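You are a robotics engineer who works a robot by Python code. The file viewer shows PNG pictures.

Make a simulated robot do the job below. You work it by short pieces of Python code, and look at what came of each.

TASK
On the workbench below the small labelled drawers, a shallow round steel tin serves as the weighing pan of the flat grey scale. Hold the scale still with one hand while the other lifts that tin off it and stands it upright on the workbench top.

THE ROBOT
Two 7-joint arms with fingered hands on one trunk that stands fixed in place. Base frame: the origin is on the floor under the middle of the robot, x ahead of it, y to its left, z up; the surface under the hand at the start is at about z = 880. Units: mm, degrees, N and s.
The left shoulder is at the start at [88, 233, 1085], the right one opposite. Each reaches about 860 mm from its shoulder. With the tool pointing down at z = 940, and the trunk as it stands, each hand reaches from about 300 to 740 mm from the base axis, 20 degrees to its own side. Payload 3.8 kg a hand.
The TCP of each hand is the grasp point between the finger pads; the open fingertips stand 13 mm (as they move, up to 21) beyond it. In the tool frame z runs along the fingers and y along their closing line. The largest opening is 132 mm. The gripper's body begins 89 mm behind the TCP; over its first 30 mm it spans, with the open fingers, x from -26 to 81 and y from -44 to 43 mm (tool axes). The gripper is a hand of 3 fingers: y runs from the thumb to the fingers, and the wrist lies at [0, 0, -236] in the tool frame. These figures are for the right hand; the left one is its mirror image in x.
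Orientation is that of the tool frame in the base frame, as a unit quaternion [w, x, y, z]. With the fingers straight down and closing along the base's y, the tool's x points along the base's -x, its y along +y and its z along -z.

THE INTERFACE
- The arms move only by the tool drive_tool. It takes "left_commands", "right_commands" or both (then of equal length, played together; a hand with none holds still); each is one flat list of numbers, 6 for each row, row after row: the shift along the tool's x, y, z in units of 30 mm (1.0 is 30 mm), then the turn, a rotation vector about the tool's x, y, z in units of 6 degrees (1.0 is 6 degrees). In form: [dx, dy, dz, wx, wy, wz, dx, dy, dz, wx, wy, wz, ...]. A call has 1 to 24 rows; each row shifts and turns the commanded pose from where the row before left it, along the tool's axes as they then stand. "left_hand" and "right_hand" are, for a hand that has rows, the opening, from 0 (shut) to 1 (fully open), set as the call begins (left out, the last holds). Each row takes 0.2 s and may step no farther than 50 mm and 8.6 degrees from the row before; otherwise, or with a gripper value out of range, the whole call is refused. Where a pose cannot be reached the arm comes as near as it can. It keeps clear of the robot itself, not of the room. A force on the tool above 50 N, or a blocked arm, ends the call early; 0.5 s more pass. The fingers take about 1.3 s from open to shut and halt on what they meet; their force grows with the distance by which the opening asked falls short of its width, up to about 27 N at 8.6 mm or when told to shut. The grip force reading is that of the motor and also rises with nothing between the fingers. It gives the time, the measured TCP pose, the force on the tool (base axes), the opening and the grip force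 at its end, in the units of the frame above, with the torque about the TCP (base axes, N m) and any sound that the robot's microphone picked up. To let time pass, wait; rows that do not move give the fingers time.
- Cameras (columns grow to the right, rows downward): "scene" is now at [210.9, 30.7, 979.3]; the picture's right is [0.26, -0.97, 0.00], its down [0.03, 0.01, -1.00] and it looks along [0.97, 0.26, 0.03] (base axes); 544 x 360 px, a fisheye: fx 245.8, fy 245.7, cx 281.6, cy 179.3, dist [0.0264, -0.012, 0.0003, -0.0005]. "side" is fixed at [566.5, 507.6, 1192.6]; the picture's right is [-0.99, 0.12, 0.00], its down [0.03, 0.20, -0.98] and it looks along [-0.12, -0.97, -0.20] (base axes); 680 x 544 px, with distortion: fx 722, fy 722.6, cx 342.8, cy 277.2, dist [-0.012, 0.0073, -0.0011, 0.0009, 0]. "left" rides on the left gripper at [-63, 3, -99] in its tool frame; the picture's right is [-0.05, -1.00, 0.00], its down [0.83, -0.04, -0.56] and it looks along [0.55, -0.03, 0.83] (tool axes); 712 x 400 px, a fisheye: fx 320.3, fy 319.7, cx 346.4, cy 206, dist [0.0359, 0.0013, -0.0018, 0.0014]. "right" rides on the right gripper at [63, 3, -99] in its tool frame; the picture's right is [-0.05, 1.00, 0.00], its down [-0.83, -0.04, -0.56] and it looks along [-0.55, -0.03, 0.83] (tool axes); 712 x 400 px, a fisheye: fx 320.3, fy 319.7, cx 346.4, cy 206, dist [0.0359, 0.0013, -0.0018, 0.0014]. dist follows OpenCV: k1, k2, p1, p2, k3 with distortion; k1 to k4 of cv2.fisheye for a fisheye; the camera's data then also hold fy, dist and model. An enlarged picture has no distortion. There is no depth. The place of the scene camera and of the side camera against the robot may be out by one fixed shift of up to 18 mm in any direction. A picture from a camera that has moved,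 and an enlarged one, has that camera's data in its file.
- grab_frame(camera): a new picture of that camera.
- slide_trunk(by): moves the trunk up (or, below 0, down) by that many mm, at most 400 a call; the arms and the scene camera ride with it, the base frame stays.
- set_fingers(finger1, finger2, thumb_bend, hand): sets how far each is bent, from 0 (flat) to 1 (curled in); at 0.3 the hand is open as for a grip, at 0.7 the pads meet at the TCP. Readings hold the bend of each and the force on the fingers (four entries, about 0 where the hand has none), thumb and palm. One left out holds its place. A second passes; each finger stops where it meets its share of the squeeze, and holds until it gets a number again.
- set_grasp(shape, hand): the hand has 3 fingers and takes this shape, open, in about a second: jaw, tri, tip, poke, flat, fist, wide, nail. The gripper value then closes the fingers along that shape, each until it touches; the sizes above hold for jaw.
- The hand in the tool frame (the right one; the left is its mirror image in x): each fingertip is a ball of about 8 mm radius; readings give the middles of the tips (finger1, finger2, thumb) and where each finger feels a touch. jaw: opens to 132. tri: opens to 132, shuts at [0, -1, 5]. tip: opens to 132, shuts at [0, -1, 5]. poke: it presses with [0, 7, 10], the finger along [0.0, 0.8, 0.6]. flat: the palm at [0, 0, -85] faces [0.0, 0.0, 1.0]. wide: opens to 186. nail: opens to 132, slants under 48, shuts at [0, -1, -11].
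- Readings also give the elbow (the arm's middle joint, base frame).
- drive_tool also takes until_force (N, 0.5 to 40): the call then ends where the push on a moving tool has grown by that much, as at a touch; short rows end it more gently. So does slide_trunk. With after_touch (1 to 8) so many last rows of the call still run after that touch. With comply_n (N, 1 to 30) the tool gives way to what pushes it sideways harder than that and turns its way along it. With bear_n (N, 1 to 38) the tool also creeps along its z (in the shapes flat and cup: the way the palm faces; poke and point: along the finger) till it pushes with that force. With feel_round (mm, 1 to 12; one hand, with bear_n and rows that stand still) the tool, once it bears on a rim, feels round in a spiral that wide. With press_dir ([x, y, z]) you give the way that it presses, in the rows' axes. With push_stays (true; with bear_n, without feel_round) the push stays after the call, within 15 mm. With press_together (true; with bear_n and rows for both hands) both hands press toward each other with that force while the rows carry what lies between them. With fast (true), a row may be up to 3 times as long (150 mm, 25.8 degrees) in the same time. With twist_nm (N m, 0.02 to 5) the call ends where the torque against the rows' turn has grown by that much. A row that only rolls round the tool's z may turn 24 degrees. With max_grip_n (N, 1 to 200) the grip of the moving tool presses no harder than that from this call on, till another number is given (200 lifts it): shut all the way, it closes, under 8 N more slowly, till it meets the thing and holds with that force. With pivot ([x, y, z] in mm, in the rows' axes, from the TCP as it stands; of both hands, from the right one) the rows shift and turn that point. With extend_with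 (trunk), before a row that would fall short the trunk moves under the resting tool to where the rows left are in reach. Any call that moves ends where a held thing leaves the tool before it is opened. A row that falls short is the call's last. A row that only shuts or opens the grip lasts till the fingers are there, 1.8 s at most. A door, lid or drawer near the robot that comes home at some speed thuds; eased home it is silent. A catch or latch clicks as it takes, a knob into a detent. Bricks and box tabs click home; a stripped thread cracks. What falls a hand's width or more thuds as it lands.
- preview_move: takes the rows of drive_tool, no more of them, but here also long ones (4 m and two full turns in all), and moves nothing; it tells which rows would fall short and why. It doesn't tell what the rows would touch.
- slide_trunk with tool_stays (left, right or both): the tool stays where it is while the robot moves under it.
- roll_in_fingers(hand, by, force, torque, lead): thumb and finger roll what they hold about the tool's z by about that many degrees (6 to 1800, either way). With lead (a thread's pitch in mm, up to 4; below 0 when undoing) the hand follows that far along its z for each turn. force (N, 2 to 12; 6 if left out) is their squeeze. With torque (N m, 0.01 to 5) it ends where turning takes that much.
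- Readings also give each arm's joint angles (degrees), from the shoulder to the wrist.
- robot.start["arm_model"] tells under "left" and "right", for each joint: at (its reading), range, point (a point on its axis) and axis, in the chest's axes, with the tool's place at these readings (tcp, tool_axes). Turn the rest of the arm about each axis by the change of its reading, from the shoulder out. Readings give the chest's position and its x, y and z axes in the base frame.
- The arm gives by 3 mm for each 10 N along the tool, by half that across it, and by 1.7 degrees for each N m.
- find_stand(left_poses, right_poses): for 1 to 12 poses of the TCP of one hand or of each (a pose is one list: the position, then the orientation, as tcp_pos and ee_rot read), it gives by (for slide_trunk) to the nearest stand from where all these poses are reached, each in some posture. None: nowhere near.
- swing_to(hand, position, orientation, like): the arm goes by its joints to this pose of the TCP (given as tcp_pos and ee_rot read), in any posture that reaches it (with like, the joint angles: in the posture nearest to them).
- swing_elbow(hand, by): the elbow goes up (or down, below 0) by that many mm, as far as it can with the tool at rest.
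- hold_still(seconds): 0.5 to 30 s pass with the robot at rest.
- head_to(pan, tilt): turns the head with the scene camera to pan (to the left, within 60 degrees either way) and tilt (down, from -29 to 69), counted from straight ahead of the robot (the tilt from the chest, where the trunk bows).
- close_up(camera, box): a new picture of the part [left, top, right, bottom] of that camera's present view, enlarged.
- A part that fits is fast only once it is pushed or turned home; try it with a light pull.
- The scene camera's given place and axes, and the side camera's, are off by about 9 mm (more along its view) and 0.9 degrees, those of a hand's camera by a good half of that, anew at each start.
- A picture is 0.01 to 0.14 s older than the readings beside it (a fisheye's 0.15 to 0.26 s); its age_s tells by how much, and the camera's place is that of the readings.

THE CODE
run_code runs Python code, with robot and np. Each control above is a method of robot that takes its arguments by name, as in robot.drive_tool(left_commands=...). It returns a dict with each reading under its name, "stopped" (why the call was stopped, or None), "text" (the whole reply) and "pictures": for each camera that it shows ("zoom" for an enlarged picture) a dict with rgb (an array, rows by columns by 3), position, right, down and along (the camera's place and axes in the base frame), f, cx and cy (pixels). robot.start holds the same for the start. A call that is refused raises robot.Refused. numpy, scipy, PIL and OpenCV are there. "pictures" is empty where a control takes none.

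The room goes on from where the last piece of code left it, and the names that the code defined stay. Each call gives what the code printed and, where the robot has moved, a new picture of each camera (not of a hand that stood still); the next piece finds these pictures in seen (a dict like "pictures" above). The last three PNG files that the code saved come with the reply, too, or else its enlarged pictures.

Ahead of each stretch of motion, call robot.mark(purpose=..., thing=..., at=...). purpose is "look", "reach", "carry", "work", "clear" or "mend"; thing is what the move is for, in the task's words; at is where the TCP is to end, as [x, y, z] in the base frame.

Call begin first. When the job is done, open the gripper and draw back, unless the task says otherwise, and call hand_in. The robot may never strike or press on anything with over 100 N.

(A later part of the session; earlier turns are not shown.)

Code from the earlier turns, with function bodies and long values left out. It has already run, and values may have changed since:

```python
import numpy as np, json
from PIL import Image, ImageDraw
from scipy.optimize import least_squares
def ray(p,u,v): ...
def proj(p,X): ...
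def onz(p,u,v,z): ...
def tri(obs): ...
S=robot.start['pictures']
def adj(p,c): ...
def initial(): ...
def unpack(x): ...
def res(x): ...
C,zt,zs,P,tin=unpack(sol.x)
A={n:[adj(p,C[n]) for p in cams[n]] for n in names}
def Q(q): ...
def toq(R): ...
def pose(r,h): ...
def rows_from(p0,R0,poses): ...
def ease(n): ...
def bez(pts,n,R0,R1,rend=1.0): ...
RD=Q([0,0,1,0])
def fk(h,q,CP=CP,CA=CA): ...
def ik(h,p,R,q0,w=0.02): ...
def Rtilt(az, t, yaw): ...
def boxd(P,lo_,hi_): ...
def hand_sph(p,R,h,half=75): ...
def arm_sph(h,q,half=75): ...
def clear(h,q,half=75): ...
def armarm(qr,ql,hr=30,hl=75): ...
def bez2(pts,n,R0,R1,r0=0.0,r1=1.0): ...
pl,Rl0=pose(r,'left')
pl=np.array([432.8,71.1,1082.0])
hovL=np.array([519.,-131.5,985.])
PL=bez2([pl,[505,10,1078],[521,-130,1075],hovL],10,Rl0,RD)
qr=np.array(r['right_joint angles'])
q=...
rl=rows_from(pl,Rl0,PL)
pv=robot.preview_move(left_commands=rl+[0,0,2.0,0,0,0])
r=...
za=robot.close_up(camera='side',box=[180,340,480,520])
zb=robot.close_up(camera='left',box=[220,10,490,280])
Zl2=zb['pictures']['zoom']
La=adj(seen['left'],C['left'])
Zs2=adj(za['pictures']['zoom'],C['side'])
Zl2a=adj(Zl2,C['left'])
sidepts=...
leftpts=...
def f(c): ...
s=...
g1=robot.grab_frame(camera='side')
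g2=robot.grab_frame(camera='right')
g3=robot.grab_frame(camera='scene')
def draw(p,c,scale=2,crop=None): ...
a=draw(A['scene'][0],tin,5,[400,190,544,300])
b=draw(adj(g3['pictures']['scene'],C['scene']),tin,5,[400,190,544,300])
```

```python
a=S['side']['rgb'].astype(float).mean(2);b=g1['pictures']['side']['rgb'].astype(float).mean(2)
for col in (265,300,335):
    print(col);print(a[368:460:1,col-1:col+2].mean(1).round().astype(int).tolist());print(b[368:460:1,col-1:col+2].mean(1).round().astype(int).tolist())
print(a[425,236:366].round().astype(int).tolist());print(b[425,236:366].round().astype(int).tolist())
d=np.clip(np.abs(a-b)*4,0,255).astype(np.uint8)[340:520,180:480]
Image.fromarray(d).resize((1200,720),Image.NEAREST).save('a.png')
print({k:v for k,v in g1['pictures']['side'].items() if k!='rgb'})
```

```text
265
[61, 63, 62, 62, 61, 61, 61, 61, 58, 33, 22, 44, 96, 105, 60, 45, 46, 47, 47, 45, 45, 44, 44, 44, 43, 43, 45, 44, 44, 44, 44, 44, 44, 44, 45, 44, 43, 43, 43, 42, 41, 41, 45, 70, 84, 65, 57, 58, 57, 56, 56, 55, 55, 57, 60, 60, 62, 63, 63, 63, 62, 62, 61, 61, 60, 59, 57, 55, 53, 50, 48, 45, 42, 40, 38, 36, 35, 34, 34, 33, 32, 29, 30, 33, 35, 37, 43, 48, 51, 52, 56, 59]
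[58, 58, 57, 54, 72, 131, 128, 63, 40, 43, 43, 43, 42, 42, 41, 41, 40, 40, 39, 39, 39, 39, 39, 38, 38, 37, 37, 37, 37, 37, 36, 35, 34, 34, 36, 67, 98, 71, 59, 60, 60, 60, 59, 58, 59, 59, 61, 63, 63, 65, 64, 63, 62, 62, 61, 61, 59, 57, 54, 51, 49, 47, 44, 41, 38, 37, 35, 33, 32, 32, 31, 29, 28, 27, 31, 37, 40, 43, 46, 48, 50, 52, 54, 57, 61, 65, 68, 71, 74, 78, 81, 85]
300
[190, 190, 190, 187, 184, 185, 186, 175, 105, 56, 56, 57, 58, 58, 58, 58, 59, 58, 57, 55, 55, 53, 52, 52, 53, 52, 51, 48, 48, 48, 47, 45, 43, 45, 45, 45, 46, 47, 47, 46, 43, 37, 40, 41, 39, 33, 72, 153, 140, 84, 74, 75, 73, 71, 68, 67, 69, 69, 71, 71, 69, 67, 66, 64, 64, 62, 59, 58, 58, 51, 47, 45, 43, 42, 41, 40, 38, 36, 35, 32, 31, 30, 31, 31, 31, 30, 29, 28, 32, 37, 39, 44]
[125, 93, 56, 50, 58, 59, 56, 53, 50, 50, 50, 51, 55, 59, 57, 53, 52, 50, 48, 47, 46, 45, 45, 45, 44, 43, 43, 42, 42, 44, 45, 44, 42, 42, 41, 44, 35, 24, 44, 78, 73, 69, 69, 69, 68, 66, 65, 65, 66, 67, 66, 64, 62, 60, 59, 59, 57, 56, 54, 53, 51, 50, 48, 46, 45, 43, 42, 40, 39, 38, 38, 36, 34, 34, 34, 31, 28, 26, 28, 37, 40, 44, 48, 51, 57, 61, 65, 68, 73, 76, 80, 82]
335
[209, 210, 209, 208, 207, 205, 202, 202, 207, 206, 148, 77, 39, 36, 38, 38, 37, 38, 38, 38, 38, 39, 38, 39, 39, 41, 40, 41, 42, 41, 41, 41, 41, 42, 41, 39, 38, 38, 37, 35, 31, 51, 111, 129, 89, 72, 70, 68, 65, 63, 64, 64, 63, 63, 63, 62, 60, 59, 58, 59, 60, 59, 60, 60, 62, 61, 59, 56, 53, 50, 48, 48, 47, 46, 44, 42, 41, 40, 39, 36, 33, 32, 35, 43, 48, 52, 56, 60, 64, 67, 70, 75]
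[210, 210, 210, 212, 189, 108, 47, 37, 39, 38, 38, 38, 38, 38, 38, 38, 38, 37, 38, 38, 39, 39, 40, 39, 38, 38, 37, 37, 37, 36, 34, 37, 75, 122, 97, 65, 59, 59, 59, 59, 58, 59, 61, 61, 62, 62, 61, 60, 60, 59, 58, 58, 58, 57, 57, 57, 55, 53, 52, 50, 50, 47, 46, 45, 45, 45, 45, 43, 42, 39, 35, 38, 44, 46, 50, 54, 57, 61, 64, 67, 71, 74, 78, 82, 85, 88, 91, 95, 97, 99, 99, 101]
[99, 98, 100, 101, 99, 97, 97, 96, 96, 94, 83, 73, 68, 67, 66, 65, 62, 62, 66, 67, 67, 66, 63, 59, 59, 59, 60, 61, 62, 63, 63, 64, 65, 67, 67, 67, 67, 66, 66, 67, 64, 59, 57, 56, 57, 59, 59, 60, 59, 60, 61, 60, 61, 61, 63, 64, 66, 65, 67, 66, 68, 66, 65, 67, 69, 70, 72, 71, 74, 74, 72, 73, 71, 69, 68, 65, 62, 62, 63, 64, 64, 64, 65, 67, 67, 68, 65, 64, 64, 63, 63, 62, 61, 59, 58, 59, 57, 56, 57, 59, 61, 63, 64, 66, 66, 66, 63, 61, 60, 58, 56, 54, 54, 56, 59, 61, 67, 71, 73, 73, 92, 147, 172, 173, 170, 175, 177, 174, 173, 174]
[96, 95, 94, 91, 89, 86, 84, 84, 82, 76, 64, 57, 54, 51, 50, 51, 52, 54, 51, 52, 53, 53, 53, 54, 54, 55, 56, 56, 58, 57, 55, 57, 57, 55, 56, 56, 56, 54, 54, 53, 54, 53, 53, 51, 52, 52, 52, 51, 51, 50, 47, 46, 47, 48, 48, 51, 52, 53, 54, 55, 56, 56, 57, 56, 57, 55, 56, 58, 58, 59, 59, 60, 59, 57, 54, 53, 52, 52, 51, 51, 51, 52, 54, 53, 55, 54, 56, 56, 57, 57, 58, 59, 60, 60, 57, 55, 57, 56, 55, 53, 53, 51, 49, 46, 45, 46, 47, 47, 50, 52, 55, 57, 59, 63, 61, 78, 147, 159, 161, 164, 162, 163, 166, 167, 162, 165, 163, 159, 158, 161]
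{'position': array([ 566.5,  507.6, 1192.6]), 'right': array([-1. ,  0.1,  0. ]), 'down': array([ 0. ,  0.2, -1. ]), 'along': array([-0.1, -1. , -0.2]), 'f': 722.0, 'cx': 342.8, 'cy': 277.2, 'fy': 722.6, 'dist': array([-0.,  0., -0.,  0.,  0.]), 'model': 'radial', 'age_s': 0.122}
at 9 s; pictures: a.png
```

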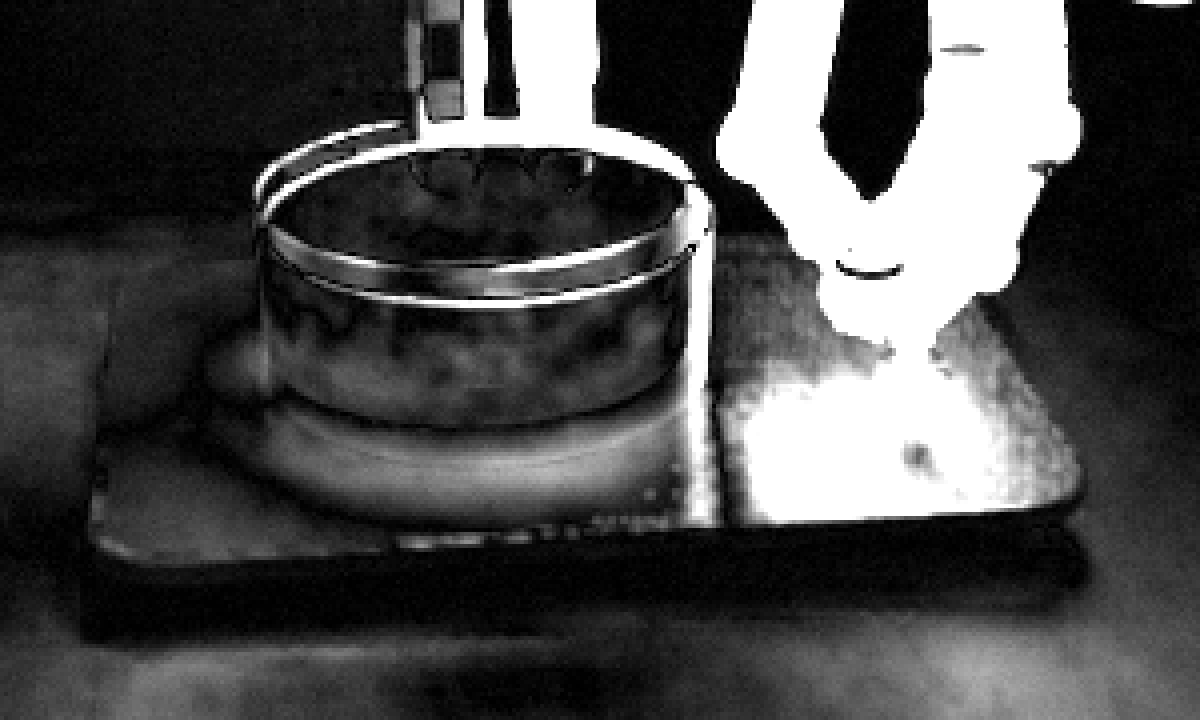

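```python
import os
print(sorted(os.listdir('.')))
g3=robot.grab_frame(camera='scene');g4=robot.grab_frame(camera='left');g5=robot.grab_frame(camera='side');g2=robot.grab_frame(camera='right')
a=S['scene']['rgb'].astype(float).mean(2);b=g3['pictures']['scene']['rgb'].astype(float).mean(2)
print(a[238,415:445].round().astype(int).tolist());print(b[237,415:445].round().astype(int).tolist())
print(a[210:268,460].round().astype(int).tolist());print(b[210:268,460].round().astype(int).tolist())
t=np.linspace(0,2*np.pi,200)
for cy in (-131.5,-135.5,-151):
    pts=np.c_[519.5+53.5*np.cos(t),cy+53.5*np.sin(t),0*t+941.6]
    for n,p in (('scene',g3['pictures']['scene']),('left',g4['pictures']['left']),('side',g5['pictures']['side'])):
        uv=proj(adj(p,C[n]),pts);print(cy,n,uv.min(0),uv.max(0))
draw(adj(g4['pictures']['left'],C['left']),tin,3,[180,0,520,290]).save('a.png')
zc=robot.close_up(camera='scene',box=[410,190,500,280]);Image.fromarray(zc['pictures']['zoom']['rgb']).save('b.png')
Image.fromarray(g5['pictures']['side']['rgb']).save('c.png')
```

```text
['.link', '.mark', '.new', '.shown', 'a.png', 'b.png', 'c.png', 'cmp.png', 'now.json', 'pics', 'printed.txt']
[138, 138, 141, 139, 141, 139, 139, 137, 140, 132, 84, 67, 68, 65, 61, 60, 58, 61, 67, 65, 66, 65, 66, 67, 67, 67, 71, 71, 74, 75]
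[138, 139, 140, 138, 139, 139, 138, 138, 137, 138, 121, 65, 65, 63, 60, 58, 57, 55, 58, 63, 62, 61, 63, 66, 66, 64, 63, 67, 68, 71]
[88, 88, 86, 83, 82, 67, 93, 86, 61, 53, 54, 59, 60, 59, 58, 58, 77, 123, 103, 72, 72, 73, 70, 68, 67, 64, 63, 64, 65, 62, 59, 58, 58, 60, 60, 65, 66, 70, 73, 73, 73, 69, 65, 60, 56, 54, 53, 50, 50, 48, 39, 38, 69, 93, 100, 105, 113, 117]
[89, 90, 87, 84, 83, 84, 75, 52, 44, 47, 54, 54, 53, 51, 52, 87, 90, 73, 66, 65, 65, 61, 58, 57, 57, 59, 60, 57, 56, 54, 56, 56, 57, 57, 58, 61, 63, 65, 65, 65, 61, 57, 52, 49, 48, 44, 45, 46, 43, 34, 48, 74, 86, 93, 97, 101, 104, 107]
-131.5 scene [426. 216.] [502.6 226.6]
-131.5 left [236.4  24.3] [455.6 227.9]
-131.5 side [244.6 375.1] [357.8 415.8]
-135.5 scene [428.7 215.9] [504.9 226.4]
-135.5 left [244.3  24.8] [463.2 228.2]
-135.5 side [244.6 373.8] [357.2 414. ]
-151 scene [439.  215.6] [513.7 225.8]
-151 left [275.4  27.3] [491.6 229.1]
-151 side [244.6 368.9] [354.8 407.4]
at 9 s; pictures: a.png, b.png, c.png
```

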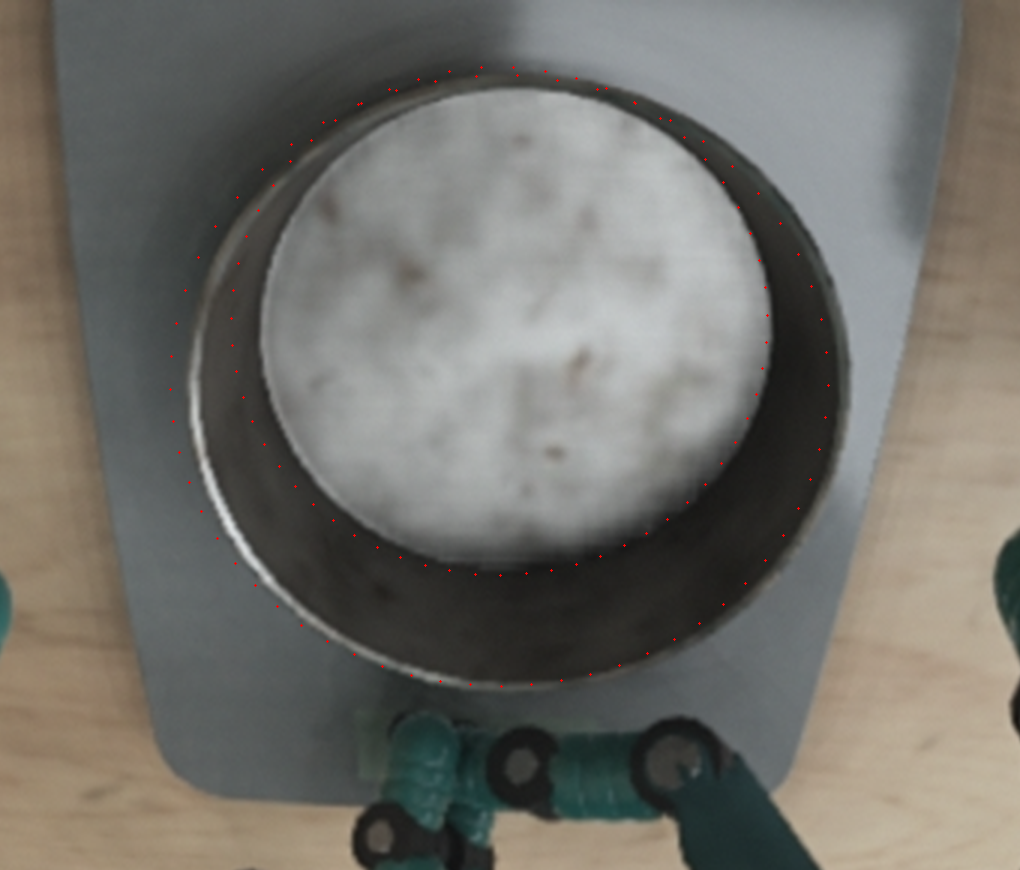

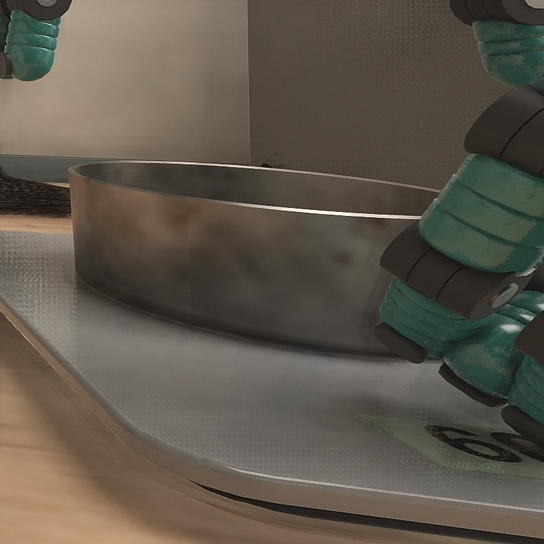

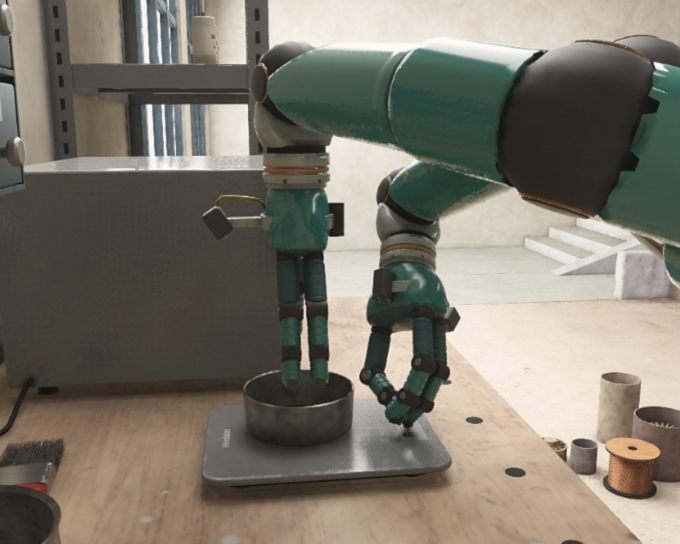

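```python
pl,Rl0=pose(r,'left')
gp=np.array([519.0,-136.5,928.])
PL=[(np.array([519,-135.5,973.]),RD),(np.array([519,-136.5,958.]),RD),(np.array([519,-136.5,943.]),RD),(gp,RD)]
robot.mark(purpose='reach',thing='shallow round steel tin',at=[float(v) for v in gp])
r=robot.drive_tool(left_commands=rows_from(pl,Rl0,PL),until_force=4);print(r['stopped']);print(r['text'])
```

```text
stopped in row 4 (left hand): the force on the tool changed by as much as was asked; the commanded pose now lies on the row's line, as far along as the tool got
t: 11.8
left_tcp_pos: [521.0, -136.3, 948.4]
left_ee_rot: [0.001, 0.0, 1.0, -0.003]
left_contact_force: [0.0, -0.2, 1.5]
left_wrist_torque: [-0.17, 0.0, 0.01]
left_width: 131.7
left_finger_force: 0.1
left_shape: jaw
left_bend: [0.3, 0.3, 0.3]
left_finger forces: [0.1, 0.1, 0.1, 0.1, 2.1, 0.0]
left_fingertips: [[-12.3, 74.0, 5.1], [11.8, 74.2, 5.3], [-0.5, -76.0, 3.8]]
left_touch: [-, -, [0.8, -75.1, 11.6]]
left_joint angles: [133.2, 15.8, -80.4, 55.6, -74.5, 92.5, -21.5]
left_elbow: [386.6, 129.3, 1165.6]
right_tcp_pos: [423.8, -125.5, 917.0]
right_ee_rot: [0.179, -0.319, 0.896, 0.252]
right_contact_force: [-0.1, -0.2, 5.5]
right_still pressing with: 6
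right_wrist_torque: [0.02, 0.06, 0.01]
right_width: 0.1
right_finger_force: 26.7
right_shape: jaw
right_bend: [0.74, 0.73, 0.74]
right_finger forces: [0.0, 0.0, 0.1, 0.1, 0.0, 0.0]
right_fingertips: [[12.3, 0.1, 3.0], [-12.2, -0.4, 2.5], [-0.4, -0.1, 1.2]]
right_joint angles: [156.9, -18.3, 135.1, 132.5, 98.6, 102.0, -24.1]
right_elbow: [282.3, 5.0, 1198.6]
left joints allow a turn about the tool's z of: [150.0, -200.0]
trunk travel left (down, up): [-374.0, 108.0]
chest position: [41.3, 0.1, 1072.6]
chest axes: [[0.892, -0.0001, -0.4521], [0.0, 1.0, -0.0002], [0.4521, 0.0002, 0.892]]
head pan, tilt: [14.8, -1.5]
stopped in row 4 (left hand): the force on the tool changed by as much as was asked; the commanded pose now lies on the row's line, as far along as the tool got
at 12 s; pictures: scene, left, side
```

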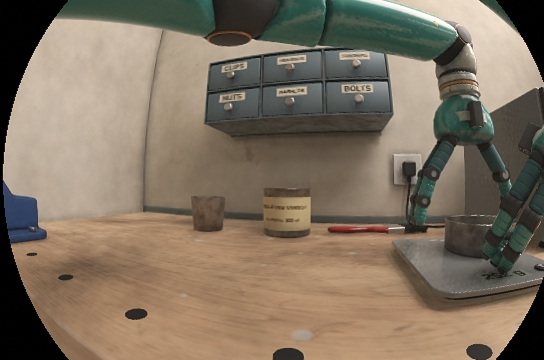

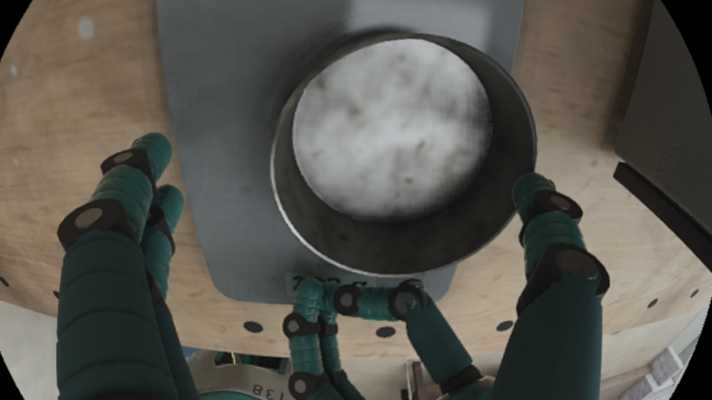

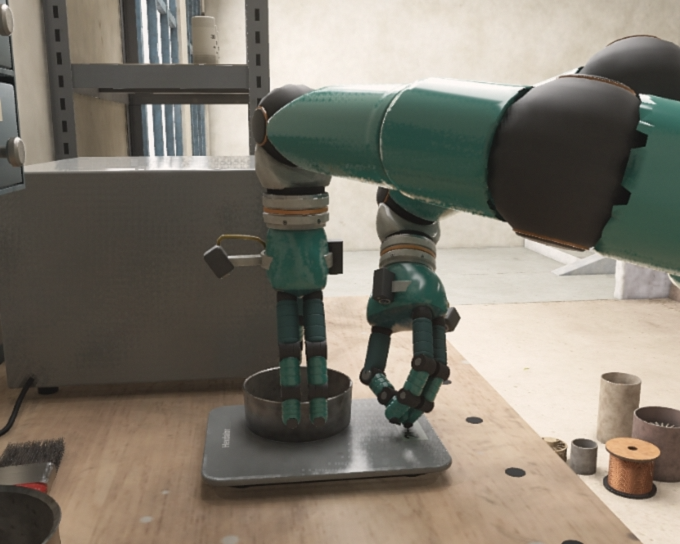

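```python
za=robot.close_up(camera='side',box=[180,340,480,520])
zb=robot.close_up(camera='left',box=[250,10,570,330])
Zl2=zb['pictures']['zoom']
La=adj(seen['left'],C['left'])
for z in (937.5,941):
    pts=np.array([onz(La,u,v,z) for u,v in [(271,170),(283,220),(320,258),(385,276),(450,263),(500,232),(537,145),(520,88),(470,46),(400,33),(335,55),(290,103)]])
    s=least_squares(lambda c:np.hypot(pts[:,0]-c[0],pts[:,1]-c[1])-c[2],[519,-131,53]);print(z,s.x,s.fun)
t2=np.r_[s.x[:2],941,s.x[2]]
draw(adj(seen['side'],C['side']),t2,4,[200,340,460,500]).save('a.png')
draw(adj(seen['scene'],C['scene']),t2,6,[400,190,544,300]).save('b.png')
draw(La,t2,3,[200,0,600,340]).save('c.png')
```

```text
937.5 [ 517.6 -162.5   56.1] [-0.7  0.7  1.2  0.  -1.4  0.1  0.3  0.3 -0.   0.3  0.1 -1. ]
941 [ 519.5 -161.6   54.3] [-0.7  0.7  1.2  0.  -1.4  0.1  0.3  0.3 -0.   0.3  0.1 -1. ]
at 12 s; pictures: a.png, b.png, c.png
```

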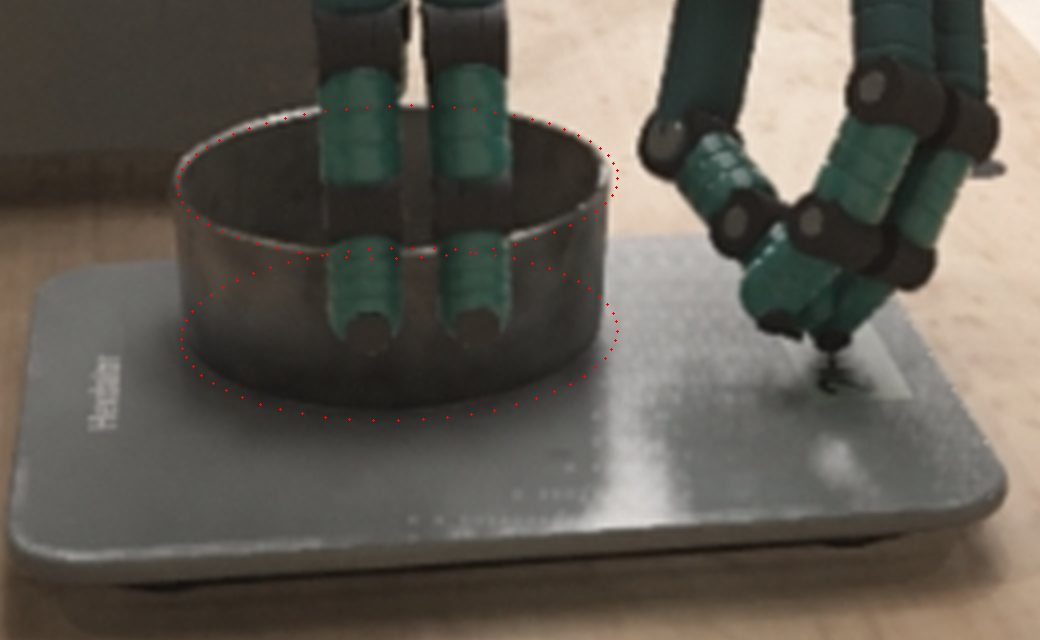

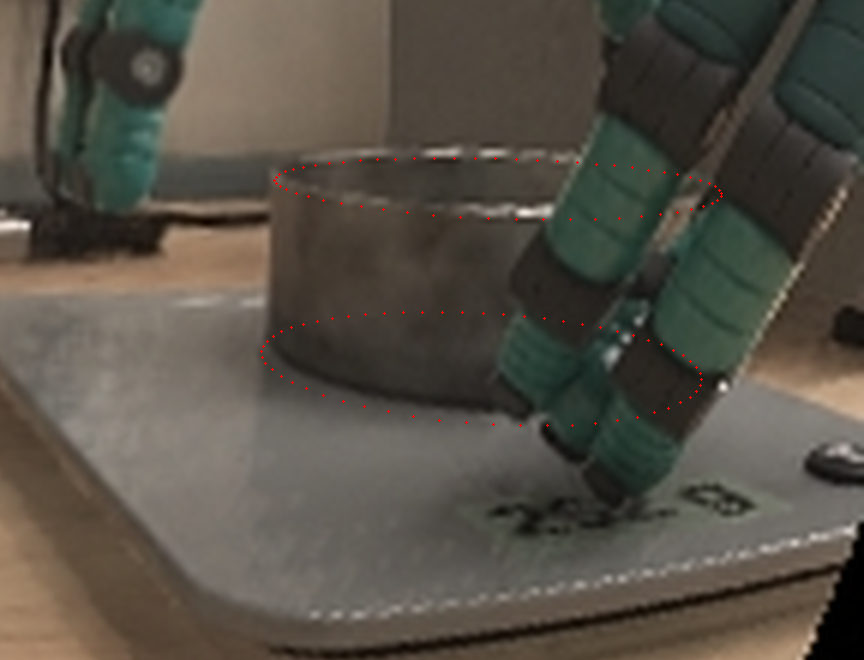

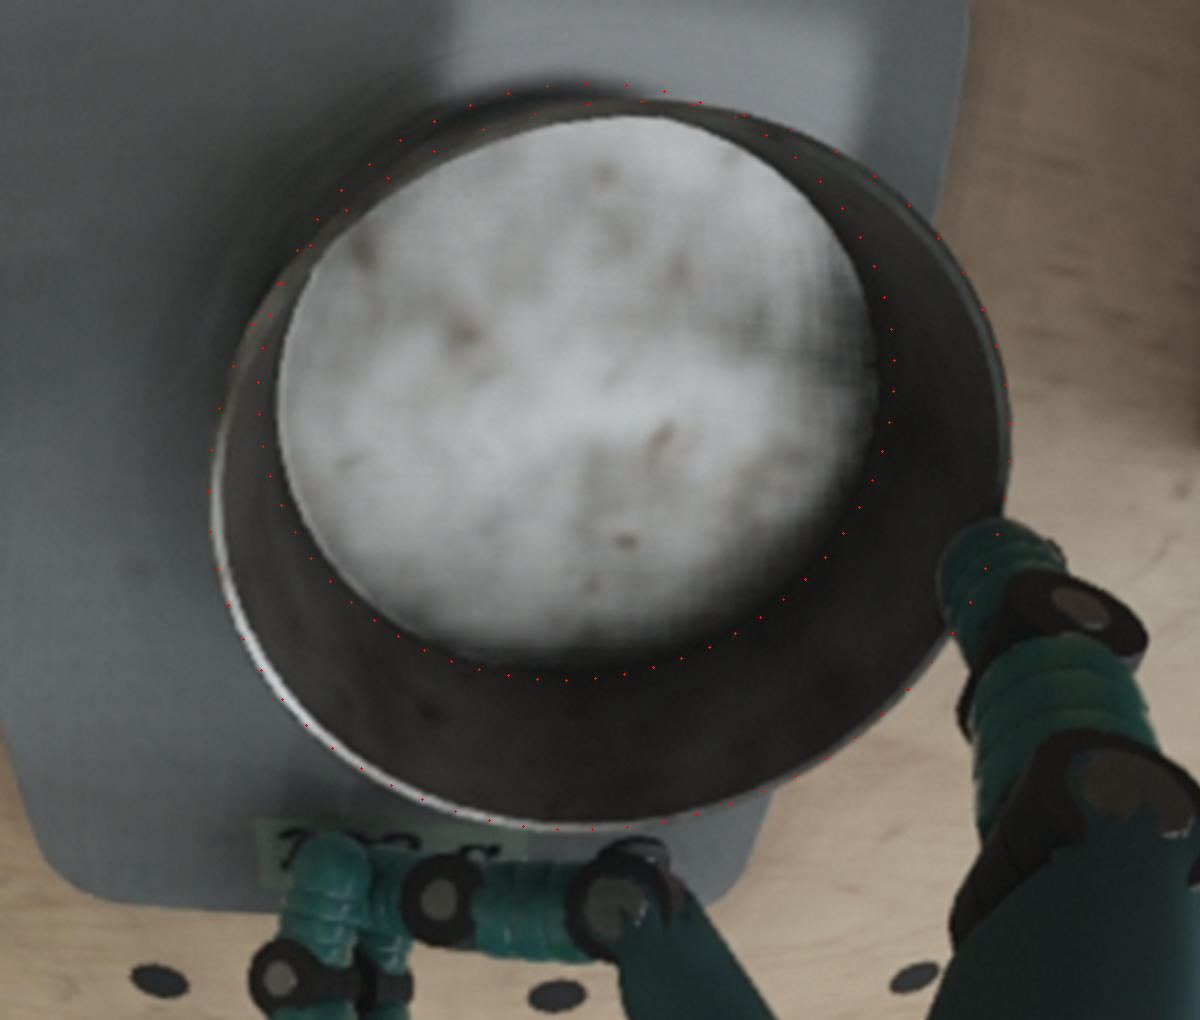

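```python
pl,Rl0=pose(r,'left')
gp=np.array([520.0,-160.5,926.])
PL=[(np.array(p,float),RD) for p in ([520.5,-137.5,957],[520,-148,960],[520,-159,957],[520,-160.5,946],[520,-160.5,936],gp)]
rl=rows_from(pl,Rl0,PL)
pv=robot.preview_move(left_commands=rl);print(pv['text'])
q,e=ik('left',gp,RD,np.array(r['left_joint angles']));print(q,e,armarm(np.array(r['right_joint angles']),q,10),clear('left',q))
if 'every row is in reach' in pv['text']:
    robot.mark(purpose='mend',thing='shallow round steel tin',at=[float(v) for v in gp])
    r=robot.drive_tool(left_commands=rl,until_force=4);print(r['stopped']);print(r['text'])
```

```text
every row is in reach
left fingertips at the last pose, as now bent (base frame): [[531.0, -86.0, 921.0], [507.0, -86.0, 921.0], [519.0, -236.0, 921.0]]
[132.1  10.  -81.4  48.9 -75.4  91.2 -23. ] 0.0036973286229852226 26.132467569489705 55.50155939927623
None
t: 14.8
left_tcp_pos: [517.9, -159.5, 925.5]
left_ee_rot: [0.0, 0.0, 1.0, 0.001]
left_contact_force: [0.2, 0.0, -0.3]
left_wrist_torque: [0.01, -0.03, -0.01]
left_width: 131.7
left_finger_force: 0.1
left_shape: jaw
left_bend: [0.3, 0.3, 0.27]
left_finger forces: [0.0, 0.1, 0.1, 0.0, 0.0, 0.1]
left_fingertips: [[-12.3, 74.0, 5.1], [11.8, 74.2, 5.3], [0.2, -75.1, 4.6]]
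left_joint angles: [132.4, 9.8, -81.3, 48.9, -75.6, 91.5, -22.7]
left_elbow: [377.2, 101.9, 1145.2]
right_tcp_pos: [423.9, -125.6, 917.0]
right_ee_rot: [0.179, -0.319, 0.896, 0.252]
right_contact_force: [0.0, 1.3, 7.0]
right_still pressing with: 6
right_wrist_torque: [-0.02, 0.05, -0.01]
right_width: 0.1
right_finger_force: 27.2
right_shape: jaw
right_bend: [0.74, 0.73, 0.74]
right_finger forces: [0.0, 0.1, 0.0, 0.0, 0.0, 0.0]
right_fingertips: [[12.3, 0.1, 3.0], [-12.2, -0.4, 2.5], [-0.4, -0.1, 1.2]]
right_joint angles: [156.9, -18.3, 135.1, 132.5, 98.6, 102.0, -24.1]
right_elbow: [280.9, 5.9, 1199.6]
left joints allow a turn about the tool's z of: [150.0, -190.0]
trunk travel left (down, up): [-374.0, 108.0]
chest position: [41.4, 0.0, 1072.6]
chest axes: [[0.8919, 0.0, -0.4522], [0.0, 1.0, -0.0001], [0.4522, 0.0001, 0.8919]]
head pan, tilt: [14.8, -1.5]
at 15 s; pictures: scene, left, side
```

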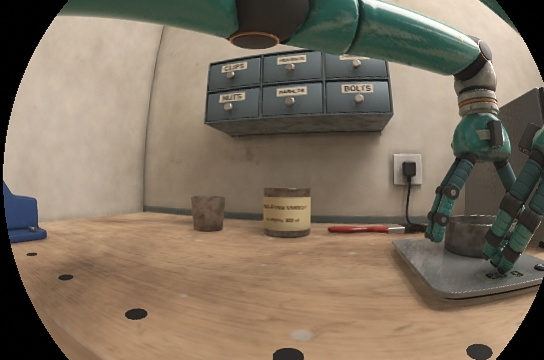

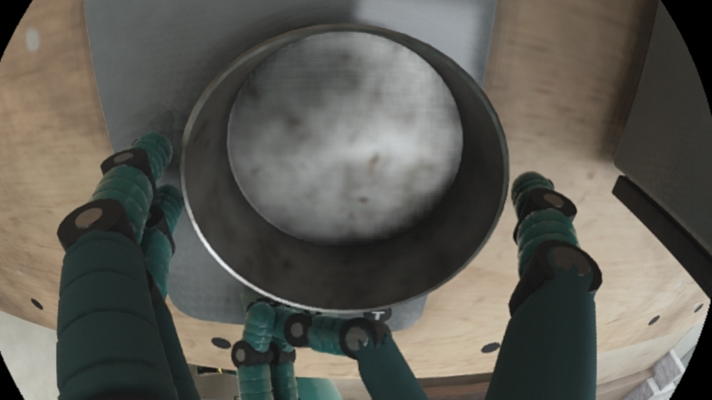

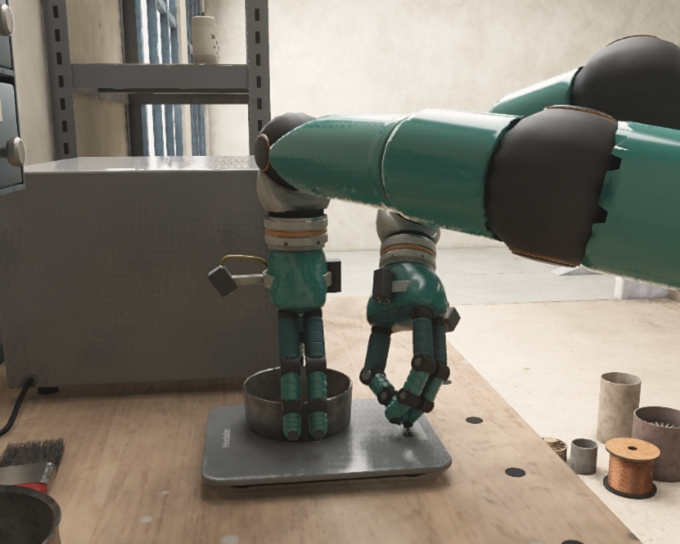

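```python
robot.mark(purpose='reach',thing='shallow round steel tin',at=[518.,-159.5,925.5])
r=robot.drive_tool(left_commands=[0.0]*6,left_hand=0.0,max_grip_n=12);print(r['stopped']);print(r['text'])
```

```text
None
t: 16.9
left_tcp_pos: [517.9, -159.5, 925.6]
left_ee_rot: [0.0, 0.0, 1.0, 0.0]
left_contact_force: [-0.7, -0.7, 0.0]
left_mean force: [-0.02, -0.13, -0.07]
left_wrist_torque: [-0.01, 0.0, 0.0]
left_width: 99.4
left_finger_force: 11.5
left_shape: jaw
left_bend: [0.4, 0.41, 0.4]
left_finger forces: [6.2, 5.9, 0.0, 0.0, 12.0, 0.0]
left_fingertips: [[-12.0, 57.0, 4.6], [12.1, 55.9, 6.0], [0.0, -59.4, 4.9]]
left_touch: [[-9.9, 51.6, 4.9], [9.7, 50.8, 5.3], [-0.6, -53.5, -0.5]]
left_joint angles: [132.4, 9.9, -81.3, 49.0, -75.5, 91.5, -22.7]
left_elbow: [377.2, 101.9, 1145.2]
right_tcp_pos: [423.9, -125.6, 917.0]
right_ee_rot: [0.179, -0.319, 0.896, 0.252]
right_contact_force: [0.0, 0.1, 6.3]
right_mean force: [-0.13, 0.39, 6.29]
right_still pressing with: 6
right_wrist_torque: [0.0, 0.07, -0.01]
right_width: 0.1
right_finger_force: 26.9
right_shape: jaw
right_bend: [0.74, 0.73, 0.74]
right_finger forces: [0.0, 0.0, 0.1, 0.0, 0.0, 0.1]
right_fingertips: [[12.3, 0.1, 3.0], [-12.2, -0.4, 2.5], [-0.4, -0.1, 1.2]]
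right_joint angles: [156.9, -18.3, 135.1, 132.5, 98.6, 102.0, -24.1]
right_elbow: [280.9, 5.9, 1199.6]
left joints allow a turn about the tool's z of: [150.0, -190.0]
trunk travel left (down, up): [-374.0, 108.0]
chest position: [41.4, 0.0, 1072.6]
chest axes: [[0.8919, -0.0001, -0.4522], [0.0, 1.0, -0.0001], [0.4522, 0.0001, 0.8919]]
head pan, tilt: [14.8, -1.5]
at 17 s; pictures: scene, left, side
```

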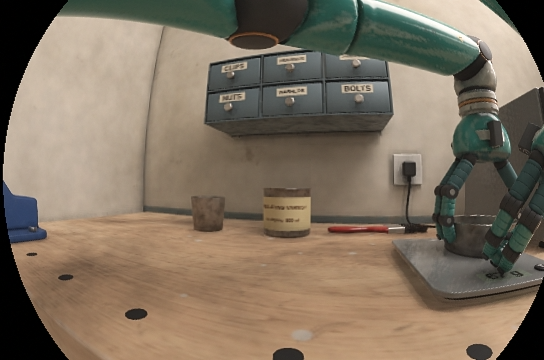

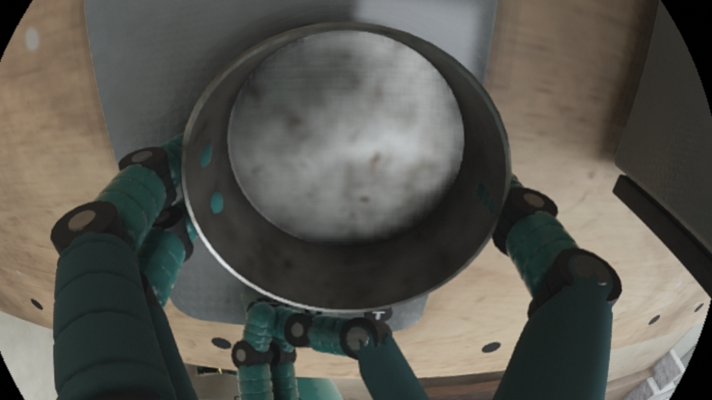

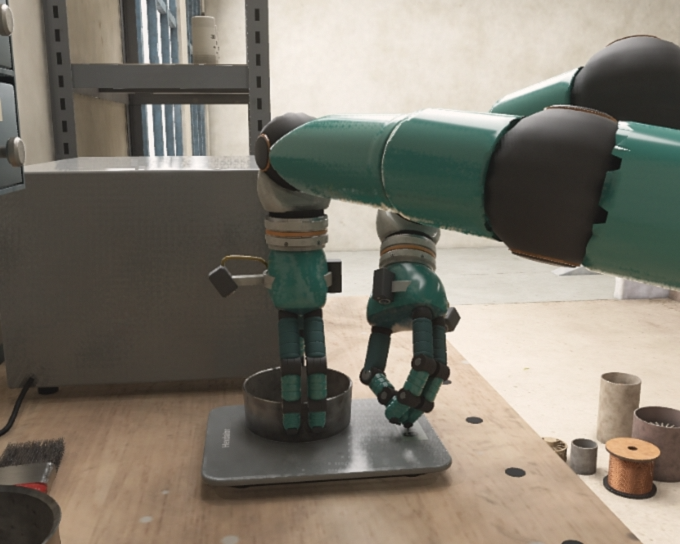

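```python
pl,Rl0=pose(r,'left')
W=[[518,-159.5,932],[519,-159.5,944],[522,-154,958],[525,-136,968],[526,-106,972],[526,-70,972],[524,-32,971],[521,3,967],[518,32,959],[516,52,947],[515,62,934],[515,65,923],[515,65,916]]
PL=[(np.array(p,float),RD) for p in W]
q=np.array(r['left_joint angles']);qr=np.array(r['right_joint angles']);cl=[]
for p,R in PL:
    q,e=ik('left',p,R,q);cl.append(round(armarm(qr,q,10,58)))
print(cl)
rl=rows_from(pl,Rl0,PL)
pv=robot.preview_move(left_commands=rl);print(pv['text'])
if 'every row is in reach' in pv['text']:
    robot.mark(purpose='carry',thing='shallow round steel tin',at=[515.,65.,905.])
    r=robot.drive_tool(left_commands=rl);print(r['stopped']);print(r['text'])
```

```text
[26, 28, 27, 40, 58, 71, 84, 92, 104, 115, 121, 123, 124]
every row is in reach
left fingertips at the last pose, as now bent (base frame): [[528.0, 121.0, 913.0], [504.0, 120.0, 913.0], [516.0, 5.0, 912.0]]
None
t: 19.9
left_tcp_pos: [515.5, 65.8, 917.7]
left_ee_rot: [-0.003, 0.0, 1.0, 0.004]
left_contact_force: [-0.2, -1.1, -1.5]
left_wrist_torque: [0.0, 0.0, 0.01]
left_width: 98.9
left_finger_force: 12.2
left_shape: jaw
left_bend: [0.4, 0.41, 0.4]
left_finger forces: [6.4, 5.9, 0.1, 0.1, 12.0, 0.0]
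left_fingertips: [[-12.0, 57.0, 4.6], [12.1, 55.9, 6.0], [0.0, -59.4, 4.9]]
left_touch: [[-9.6, 52.1, 5.0], [9.9, 51.1, 6.0], [-1.4, -51.9, 0.2]]
left_joint angles: [123.8, 50.7, -80.7, 93.7, -76.8, 89.2, -20.2]
left_elbow: [386.9, 329.3, 1152.9]
right_tcp_pos: [423.9, -125.6, 917.0]
right_ee_rot: [0.179, -0.319, 0.896, 0.252]
right_contact_force: [0.4, 0.5, 6.5]
right_still pressing with: 6
right_wrist_torque: [0.01, 0.02, 0.0]
right_width: 0.1
right_finger_force: 26.8
right_shape: jaw
right_bend: [0.74, 0.73, 0.74]
right_finger forces: [0.1, 0.0, 0.0, 0.0, 0.0, 0.0]
right_fingertips: [[12.3, 0.1, 3.0], [-12.2, -0.4, 2.5], [-0.4, -0.1, 1.2]]
right_joint angles: [157.2, -18.3, 134.9, 132.5, 98.4, 102.1, -24.0]
right_elbow: [281.7, 4.4, 1201.4]
left joints allow a turn about the tool's z of: [150.0, -220.0]
trunk travel left (down, up): [-374.0, 108.0]
chest position: [40.1, 0.3, 1072.5]
chest axes: [[0.891, 0.0, -0.4541], [0.0, 1.0, -0.0001], [0.4541, 0.0001, 0.891]]
head pan, tilt: [14.8, -1.5]
at 20 s; pictures: scene, left, side
```

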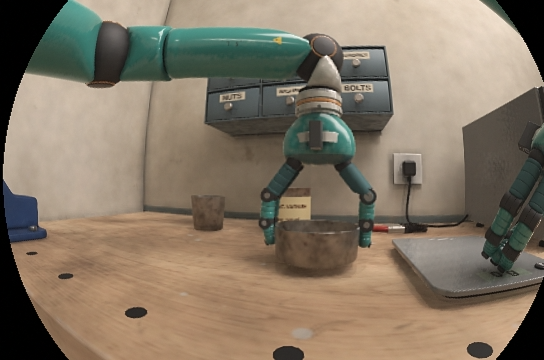

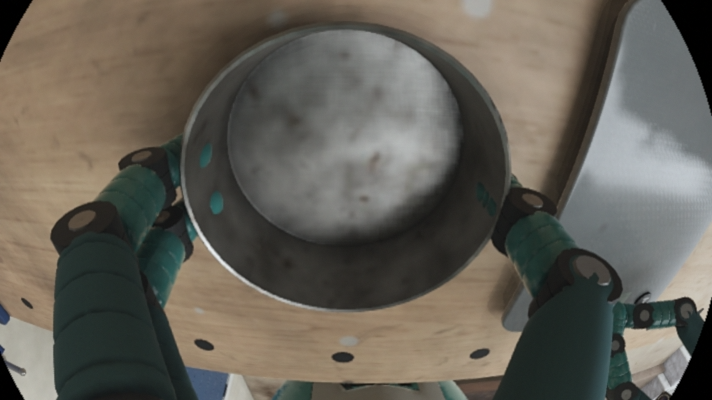

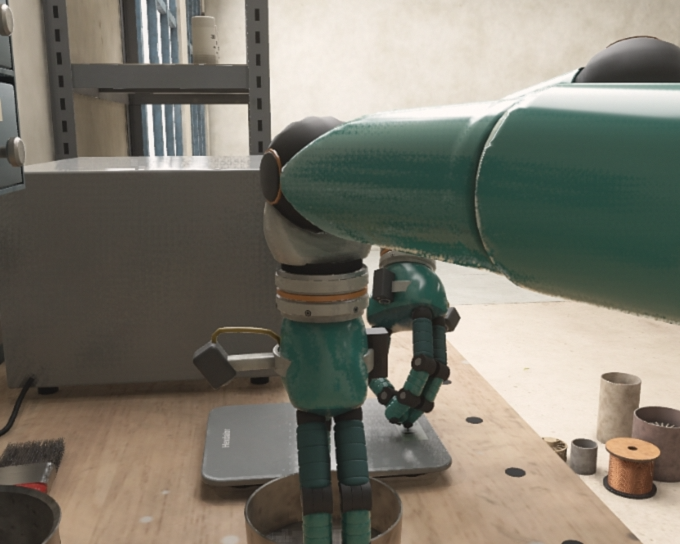

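```python
robot.mark(purpose='carry',thing='shallow round steel tin',at=[515.,65.,905.])
r=robot.drive_tool(left_commands=[0,0,3/30,0,0,0]*7,until_force=2.5);print(r['stopped']);print(r['text'])
zc=robot.close_up(camera='scene',box=[250,190,390,300])
```

```text
stopped in row 5 (left hand): the force on the tool changed by as much as was asked; the commanded pose now lies on the row's line, as far along as the tool got
t: 21.5
left_tcp_pos: [514.0, 63.6, 907.7]
left_ee_rot: [-0.002, 0.001, 1.0, 0.004]
left_contact_force: [-0.3, -0.5, -0.3]
left_wrist_torque: [-0.04, -0.02, 0.01]
left_width: 98.6
left_finger_force: 11.6
left_shape: jaw
left_bend: [0.4, 0.41, 0.4]
left_finger forces: [6.4, 5.9, 0.1, 0.0, 12.0, 0.0]
left_fingertips: [[-12.0, 57.0, 4.6], [12.1, 55.9, 6.0], [0.1, -59.3, 4.0]]
left_touch: [[-10.8, 51.8, 5.5], [10.7, 51.1, 5.6], [-0.7, -52.6, 0.2]]
left_joint angles: [122.9, 50.5, -81.0, 94.2, -77.7, 88.2, -19.8]
left_elbow: [386.5, 330.5, 1150.5]
right_tcp_pos: [423.8, -125.5, 917.0]
right_ee_rot: [0.179, -0.319, 0.896, 0.252]
right_contact_force: [0.1, 0.4, 6.6]
right_still pressing with: 6
right_wrist_torque: [-0.02, 0.06, -0.02]
right_width: 0.1
right_finger_force: 27.2
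right_shape: jaw
right_bend: [0.74, 0.73, 0.74]
right_finger forces: [0.1, 0.0, 0.1, 0.0, 0.0, 0.0]
right_fingertips: [[12.3, 0.1, 3.0], [-12.2, -0.4, 2.5], [-0.4, -0.1, 1.2]]
right_joint angles: [157.2, -18.3, 134.9, 132.5, 98.4, 102.1, -24.0]
right_elbow: [281.7, 4.4, 1201.4]
left joints allow a turn about the tool's z of: [150.0, -220.0]
trunk travel left (down, up): [-372.0, 109.0]
chest position: [40.1, 0.3, 1072.5]
chest axes: [[0.891, -0.0001, -0.4541], [0.0, 1.0, -0.0001], [0.4541, 0.0001, 0.891]]
head pan, tilt: [14.8, -1.5]
stopped in row 5 (left hand): the force on the tool changed by as much as was asked; the commanded pose now lies on the row's line, as far along as the tool got
at 22 s; pictures: scene, left, side, 065_zoom.png
```

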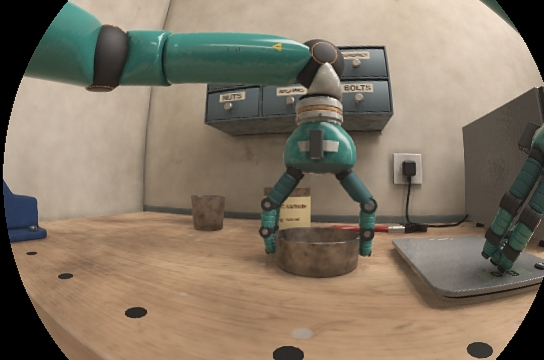

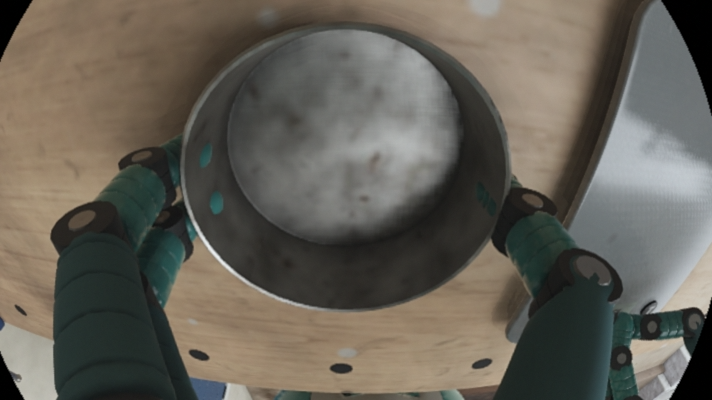

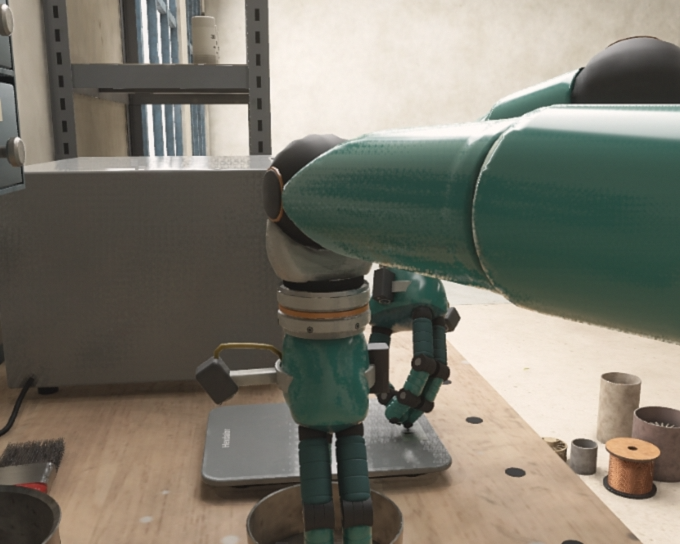

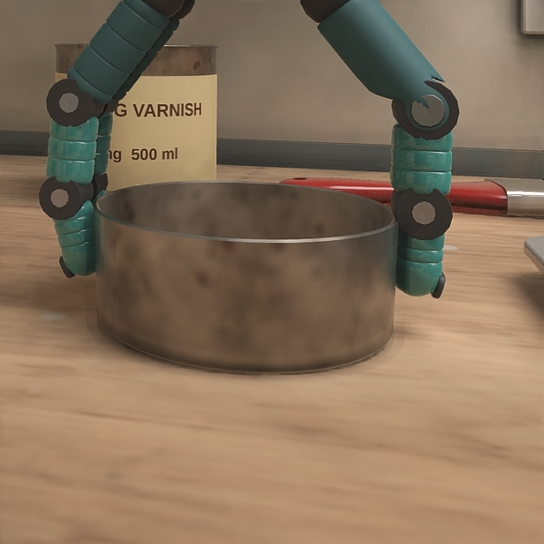

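```python
pl,Rl0=pose(r,'left');p_,R_=pose(r,'right')
PLu=[(pl+np.array(d,float),Rl0) for d in ([0,0,10],[0,0,28],[0,1,50],[-3,5,72],[-8,12,90],[-12,18,100])]
PR1=[(p_+np.array(d,float),R_) for d in ([0,0,8],[-2,-4,24],[-5,-12,44])]
PR2=[(p_+np.array(d,float),R_) for d in ([-9,-24,64],[-13,-36,82],[-16,-46,95],[-18,-52,102])]
q=np.array(r['right_joint angles'])
for p,R in PR1+PR2:
    q,e=ik('right',p,R,q);print(round(e,1),round(clear('right',q)),end='; ')
pv=robot.preview_move(right_commands=rows_from(p_,R_,PR1+PR2));print(pv['text'])
robot.mark(purpose='clear',thing='shallow round steel tin',at=[float(v) for v in PLu[-1][0]])
r=robot.drive_tool(left_commands=[0.0]*6,left_hand=1.0);print(r['stopped'],r['left_width'],r['left_finger forces'])
if r['left_width']>122:
    r=robot.drive_tool(left_commands=rows_from(pl,Rl0,PLu));print(r['stopped'],r['left_tcp_pos'],r['right_contact_force'])
    if 'every row is in reach' in pv['text'] and not r['stopped']:
        robot.mark(purpose='clear',thing='flat grey scale',at=[float(v) for v in PR2[-1][0]])
        r=robot.drive_tool(right_commands=rows_from(p_,R_,PR1));print(r['stopped'],r['right_tcp_pos'])
        r=robot.drive_tool(right_commands=rows_from(*PR1[-1],PR2),right_hand=1.0)
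print(r['text'])
```

```text
0.0 67; 0.0 65; 0.0 63; 0.0 62; 0.0 65; 0.0 68; 0.0 68; every row is in reach
right fingertips at the last pose, as now bent (base frame): [[397.0, -182.0, 1008.0], [415.0, -171.0, 1020.0], [406.0, -178.0, 1016.0]]
None 131.8 [0.0, 0.0, 0.1, 0.0, 0.1, 0.0]
None [502.7, 82.3, 1008.4] [-0.1, 1.1, 6.6]
None [417.3, -136.9, 958.6]
t: 27.0
left_tcp_pos: [502.3, 82.4, 1008.2]
left_ee_rot: [-0.002, 0.0, 1.0, 0.003]
left_contact_force: [0.7, 0.3, 0.5]
left_wrist_torque: [-0.02, 0.02, 0.0]
left_width: 131.8
left_finger_force: 0.1
left_shape: jaw
left_bend: [0.29, 0.3, 0.3]
left_finger forces: [0.0, 0.0, 0.0, 0.1, 0.1, 0.0]
left_fingertips: [[-11.3, 74.1, 6.1], [11.9, 74.2, 5.8], [-0.5, -75.1, 4.7]]
left_joint angles: [130.5, 54.5, -75.6, 92.7, -70.4, 98.4, -21.3]
left_elbow: [371.8, 343.5, 1194.6]
right_tcp_pos: [406.6, -178.5, 1017.2]
right_ee_rot: [0.179, -0.318, 0.896, 0.252]
right_contact_force: [-0.9, 0.4, 0.6]
right_wrist_torque: [0.0, 0.0, 0.0]
right_width: 131.2
right_finger_force: 0.1
right_shape: jaw
right_bend: [0.3, 0.3, 0.3]
right_finger forces: [0.1, 0.0, 0.0, 0.0, 0.0, 0.0]
right_fingertips: [[12.3, 72.7, 5.0], [-11.7, 73.2, 6.5], [0.2, -75.6, 3.8]]
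right_joint angles: [164.9, -8.5, 121.5, 129.5, 78.2, 107.6, -24.8]
right_elbow: [275.0, -33.8, 1267.6]
right joints allow a turn about the tool's z of: [190.0, -140.0]
trunk travel left (down, up): [-372.0, 109.0]
chest position: [40.4, 0.2, 1072.5]
chest axes: [[0.8908, 0.0, -0.4544], [0.0, 1.0, 0.0], [0.4544, 0.0, 0.8908]]
head pan, tilt: [14.8, -1.5]
at 27 s; pictures: scene, right, left, side
```

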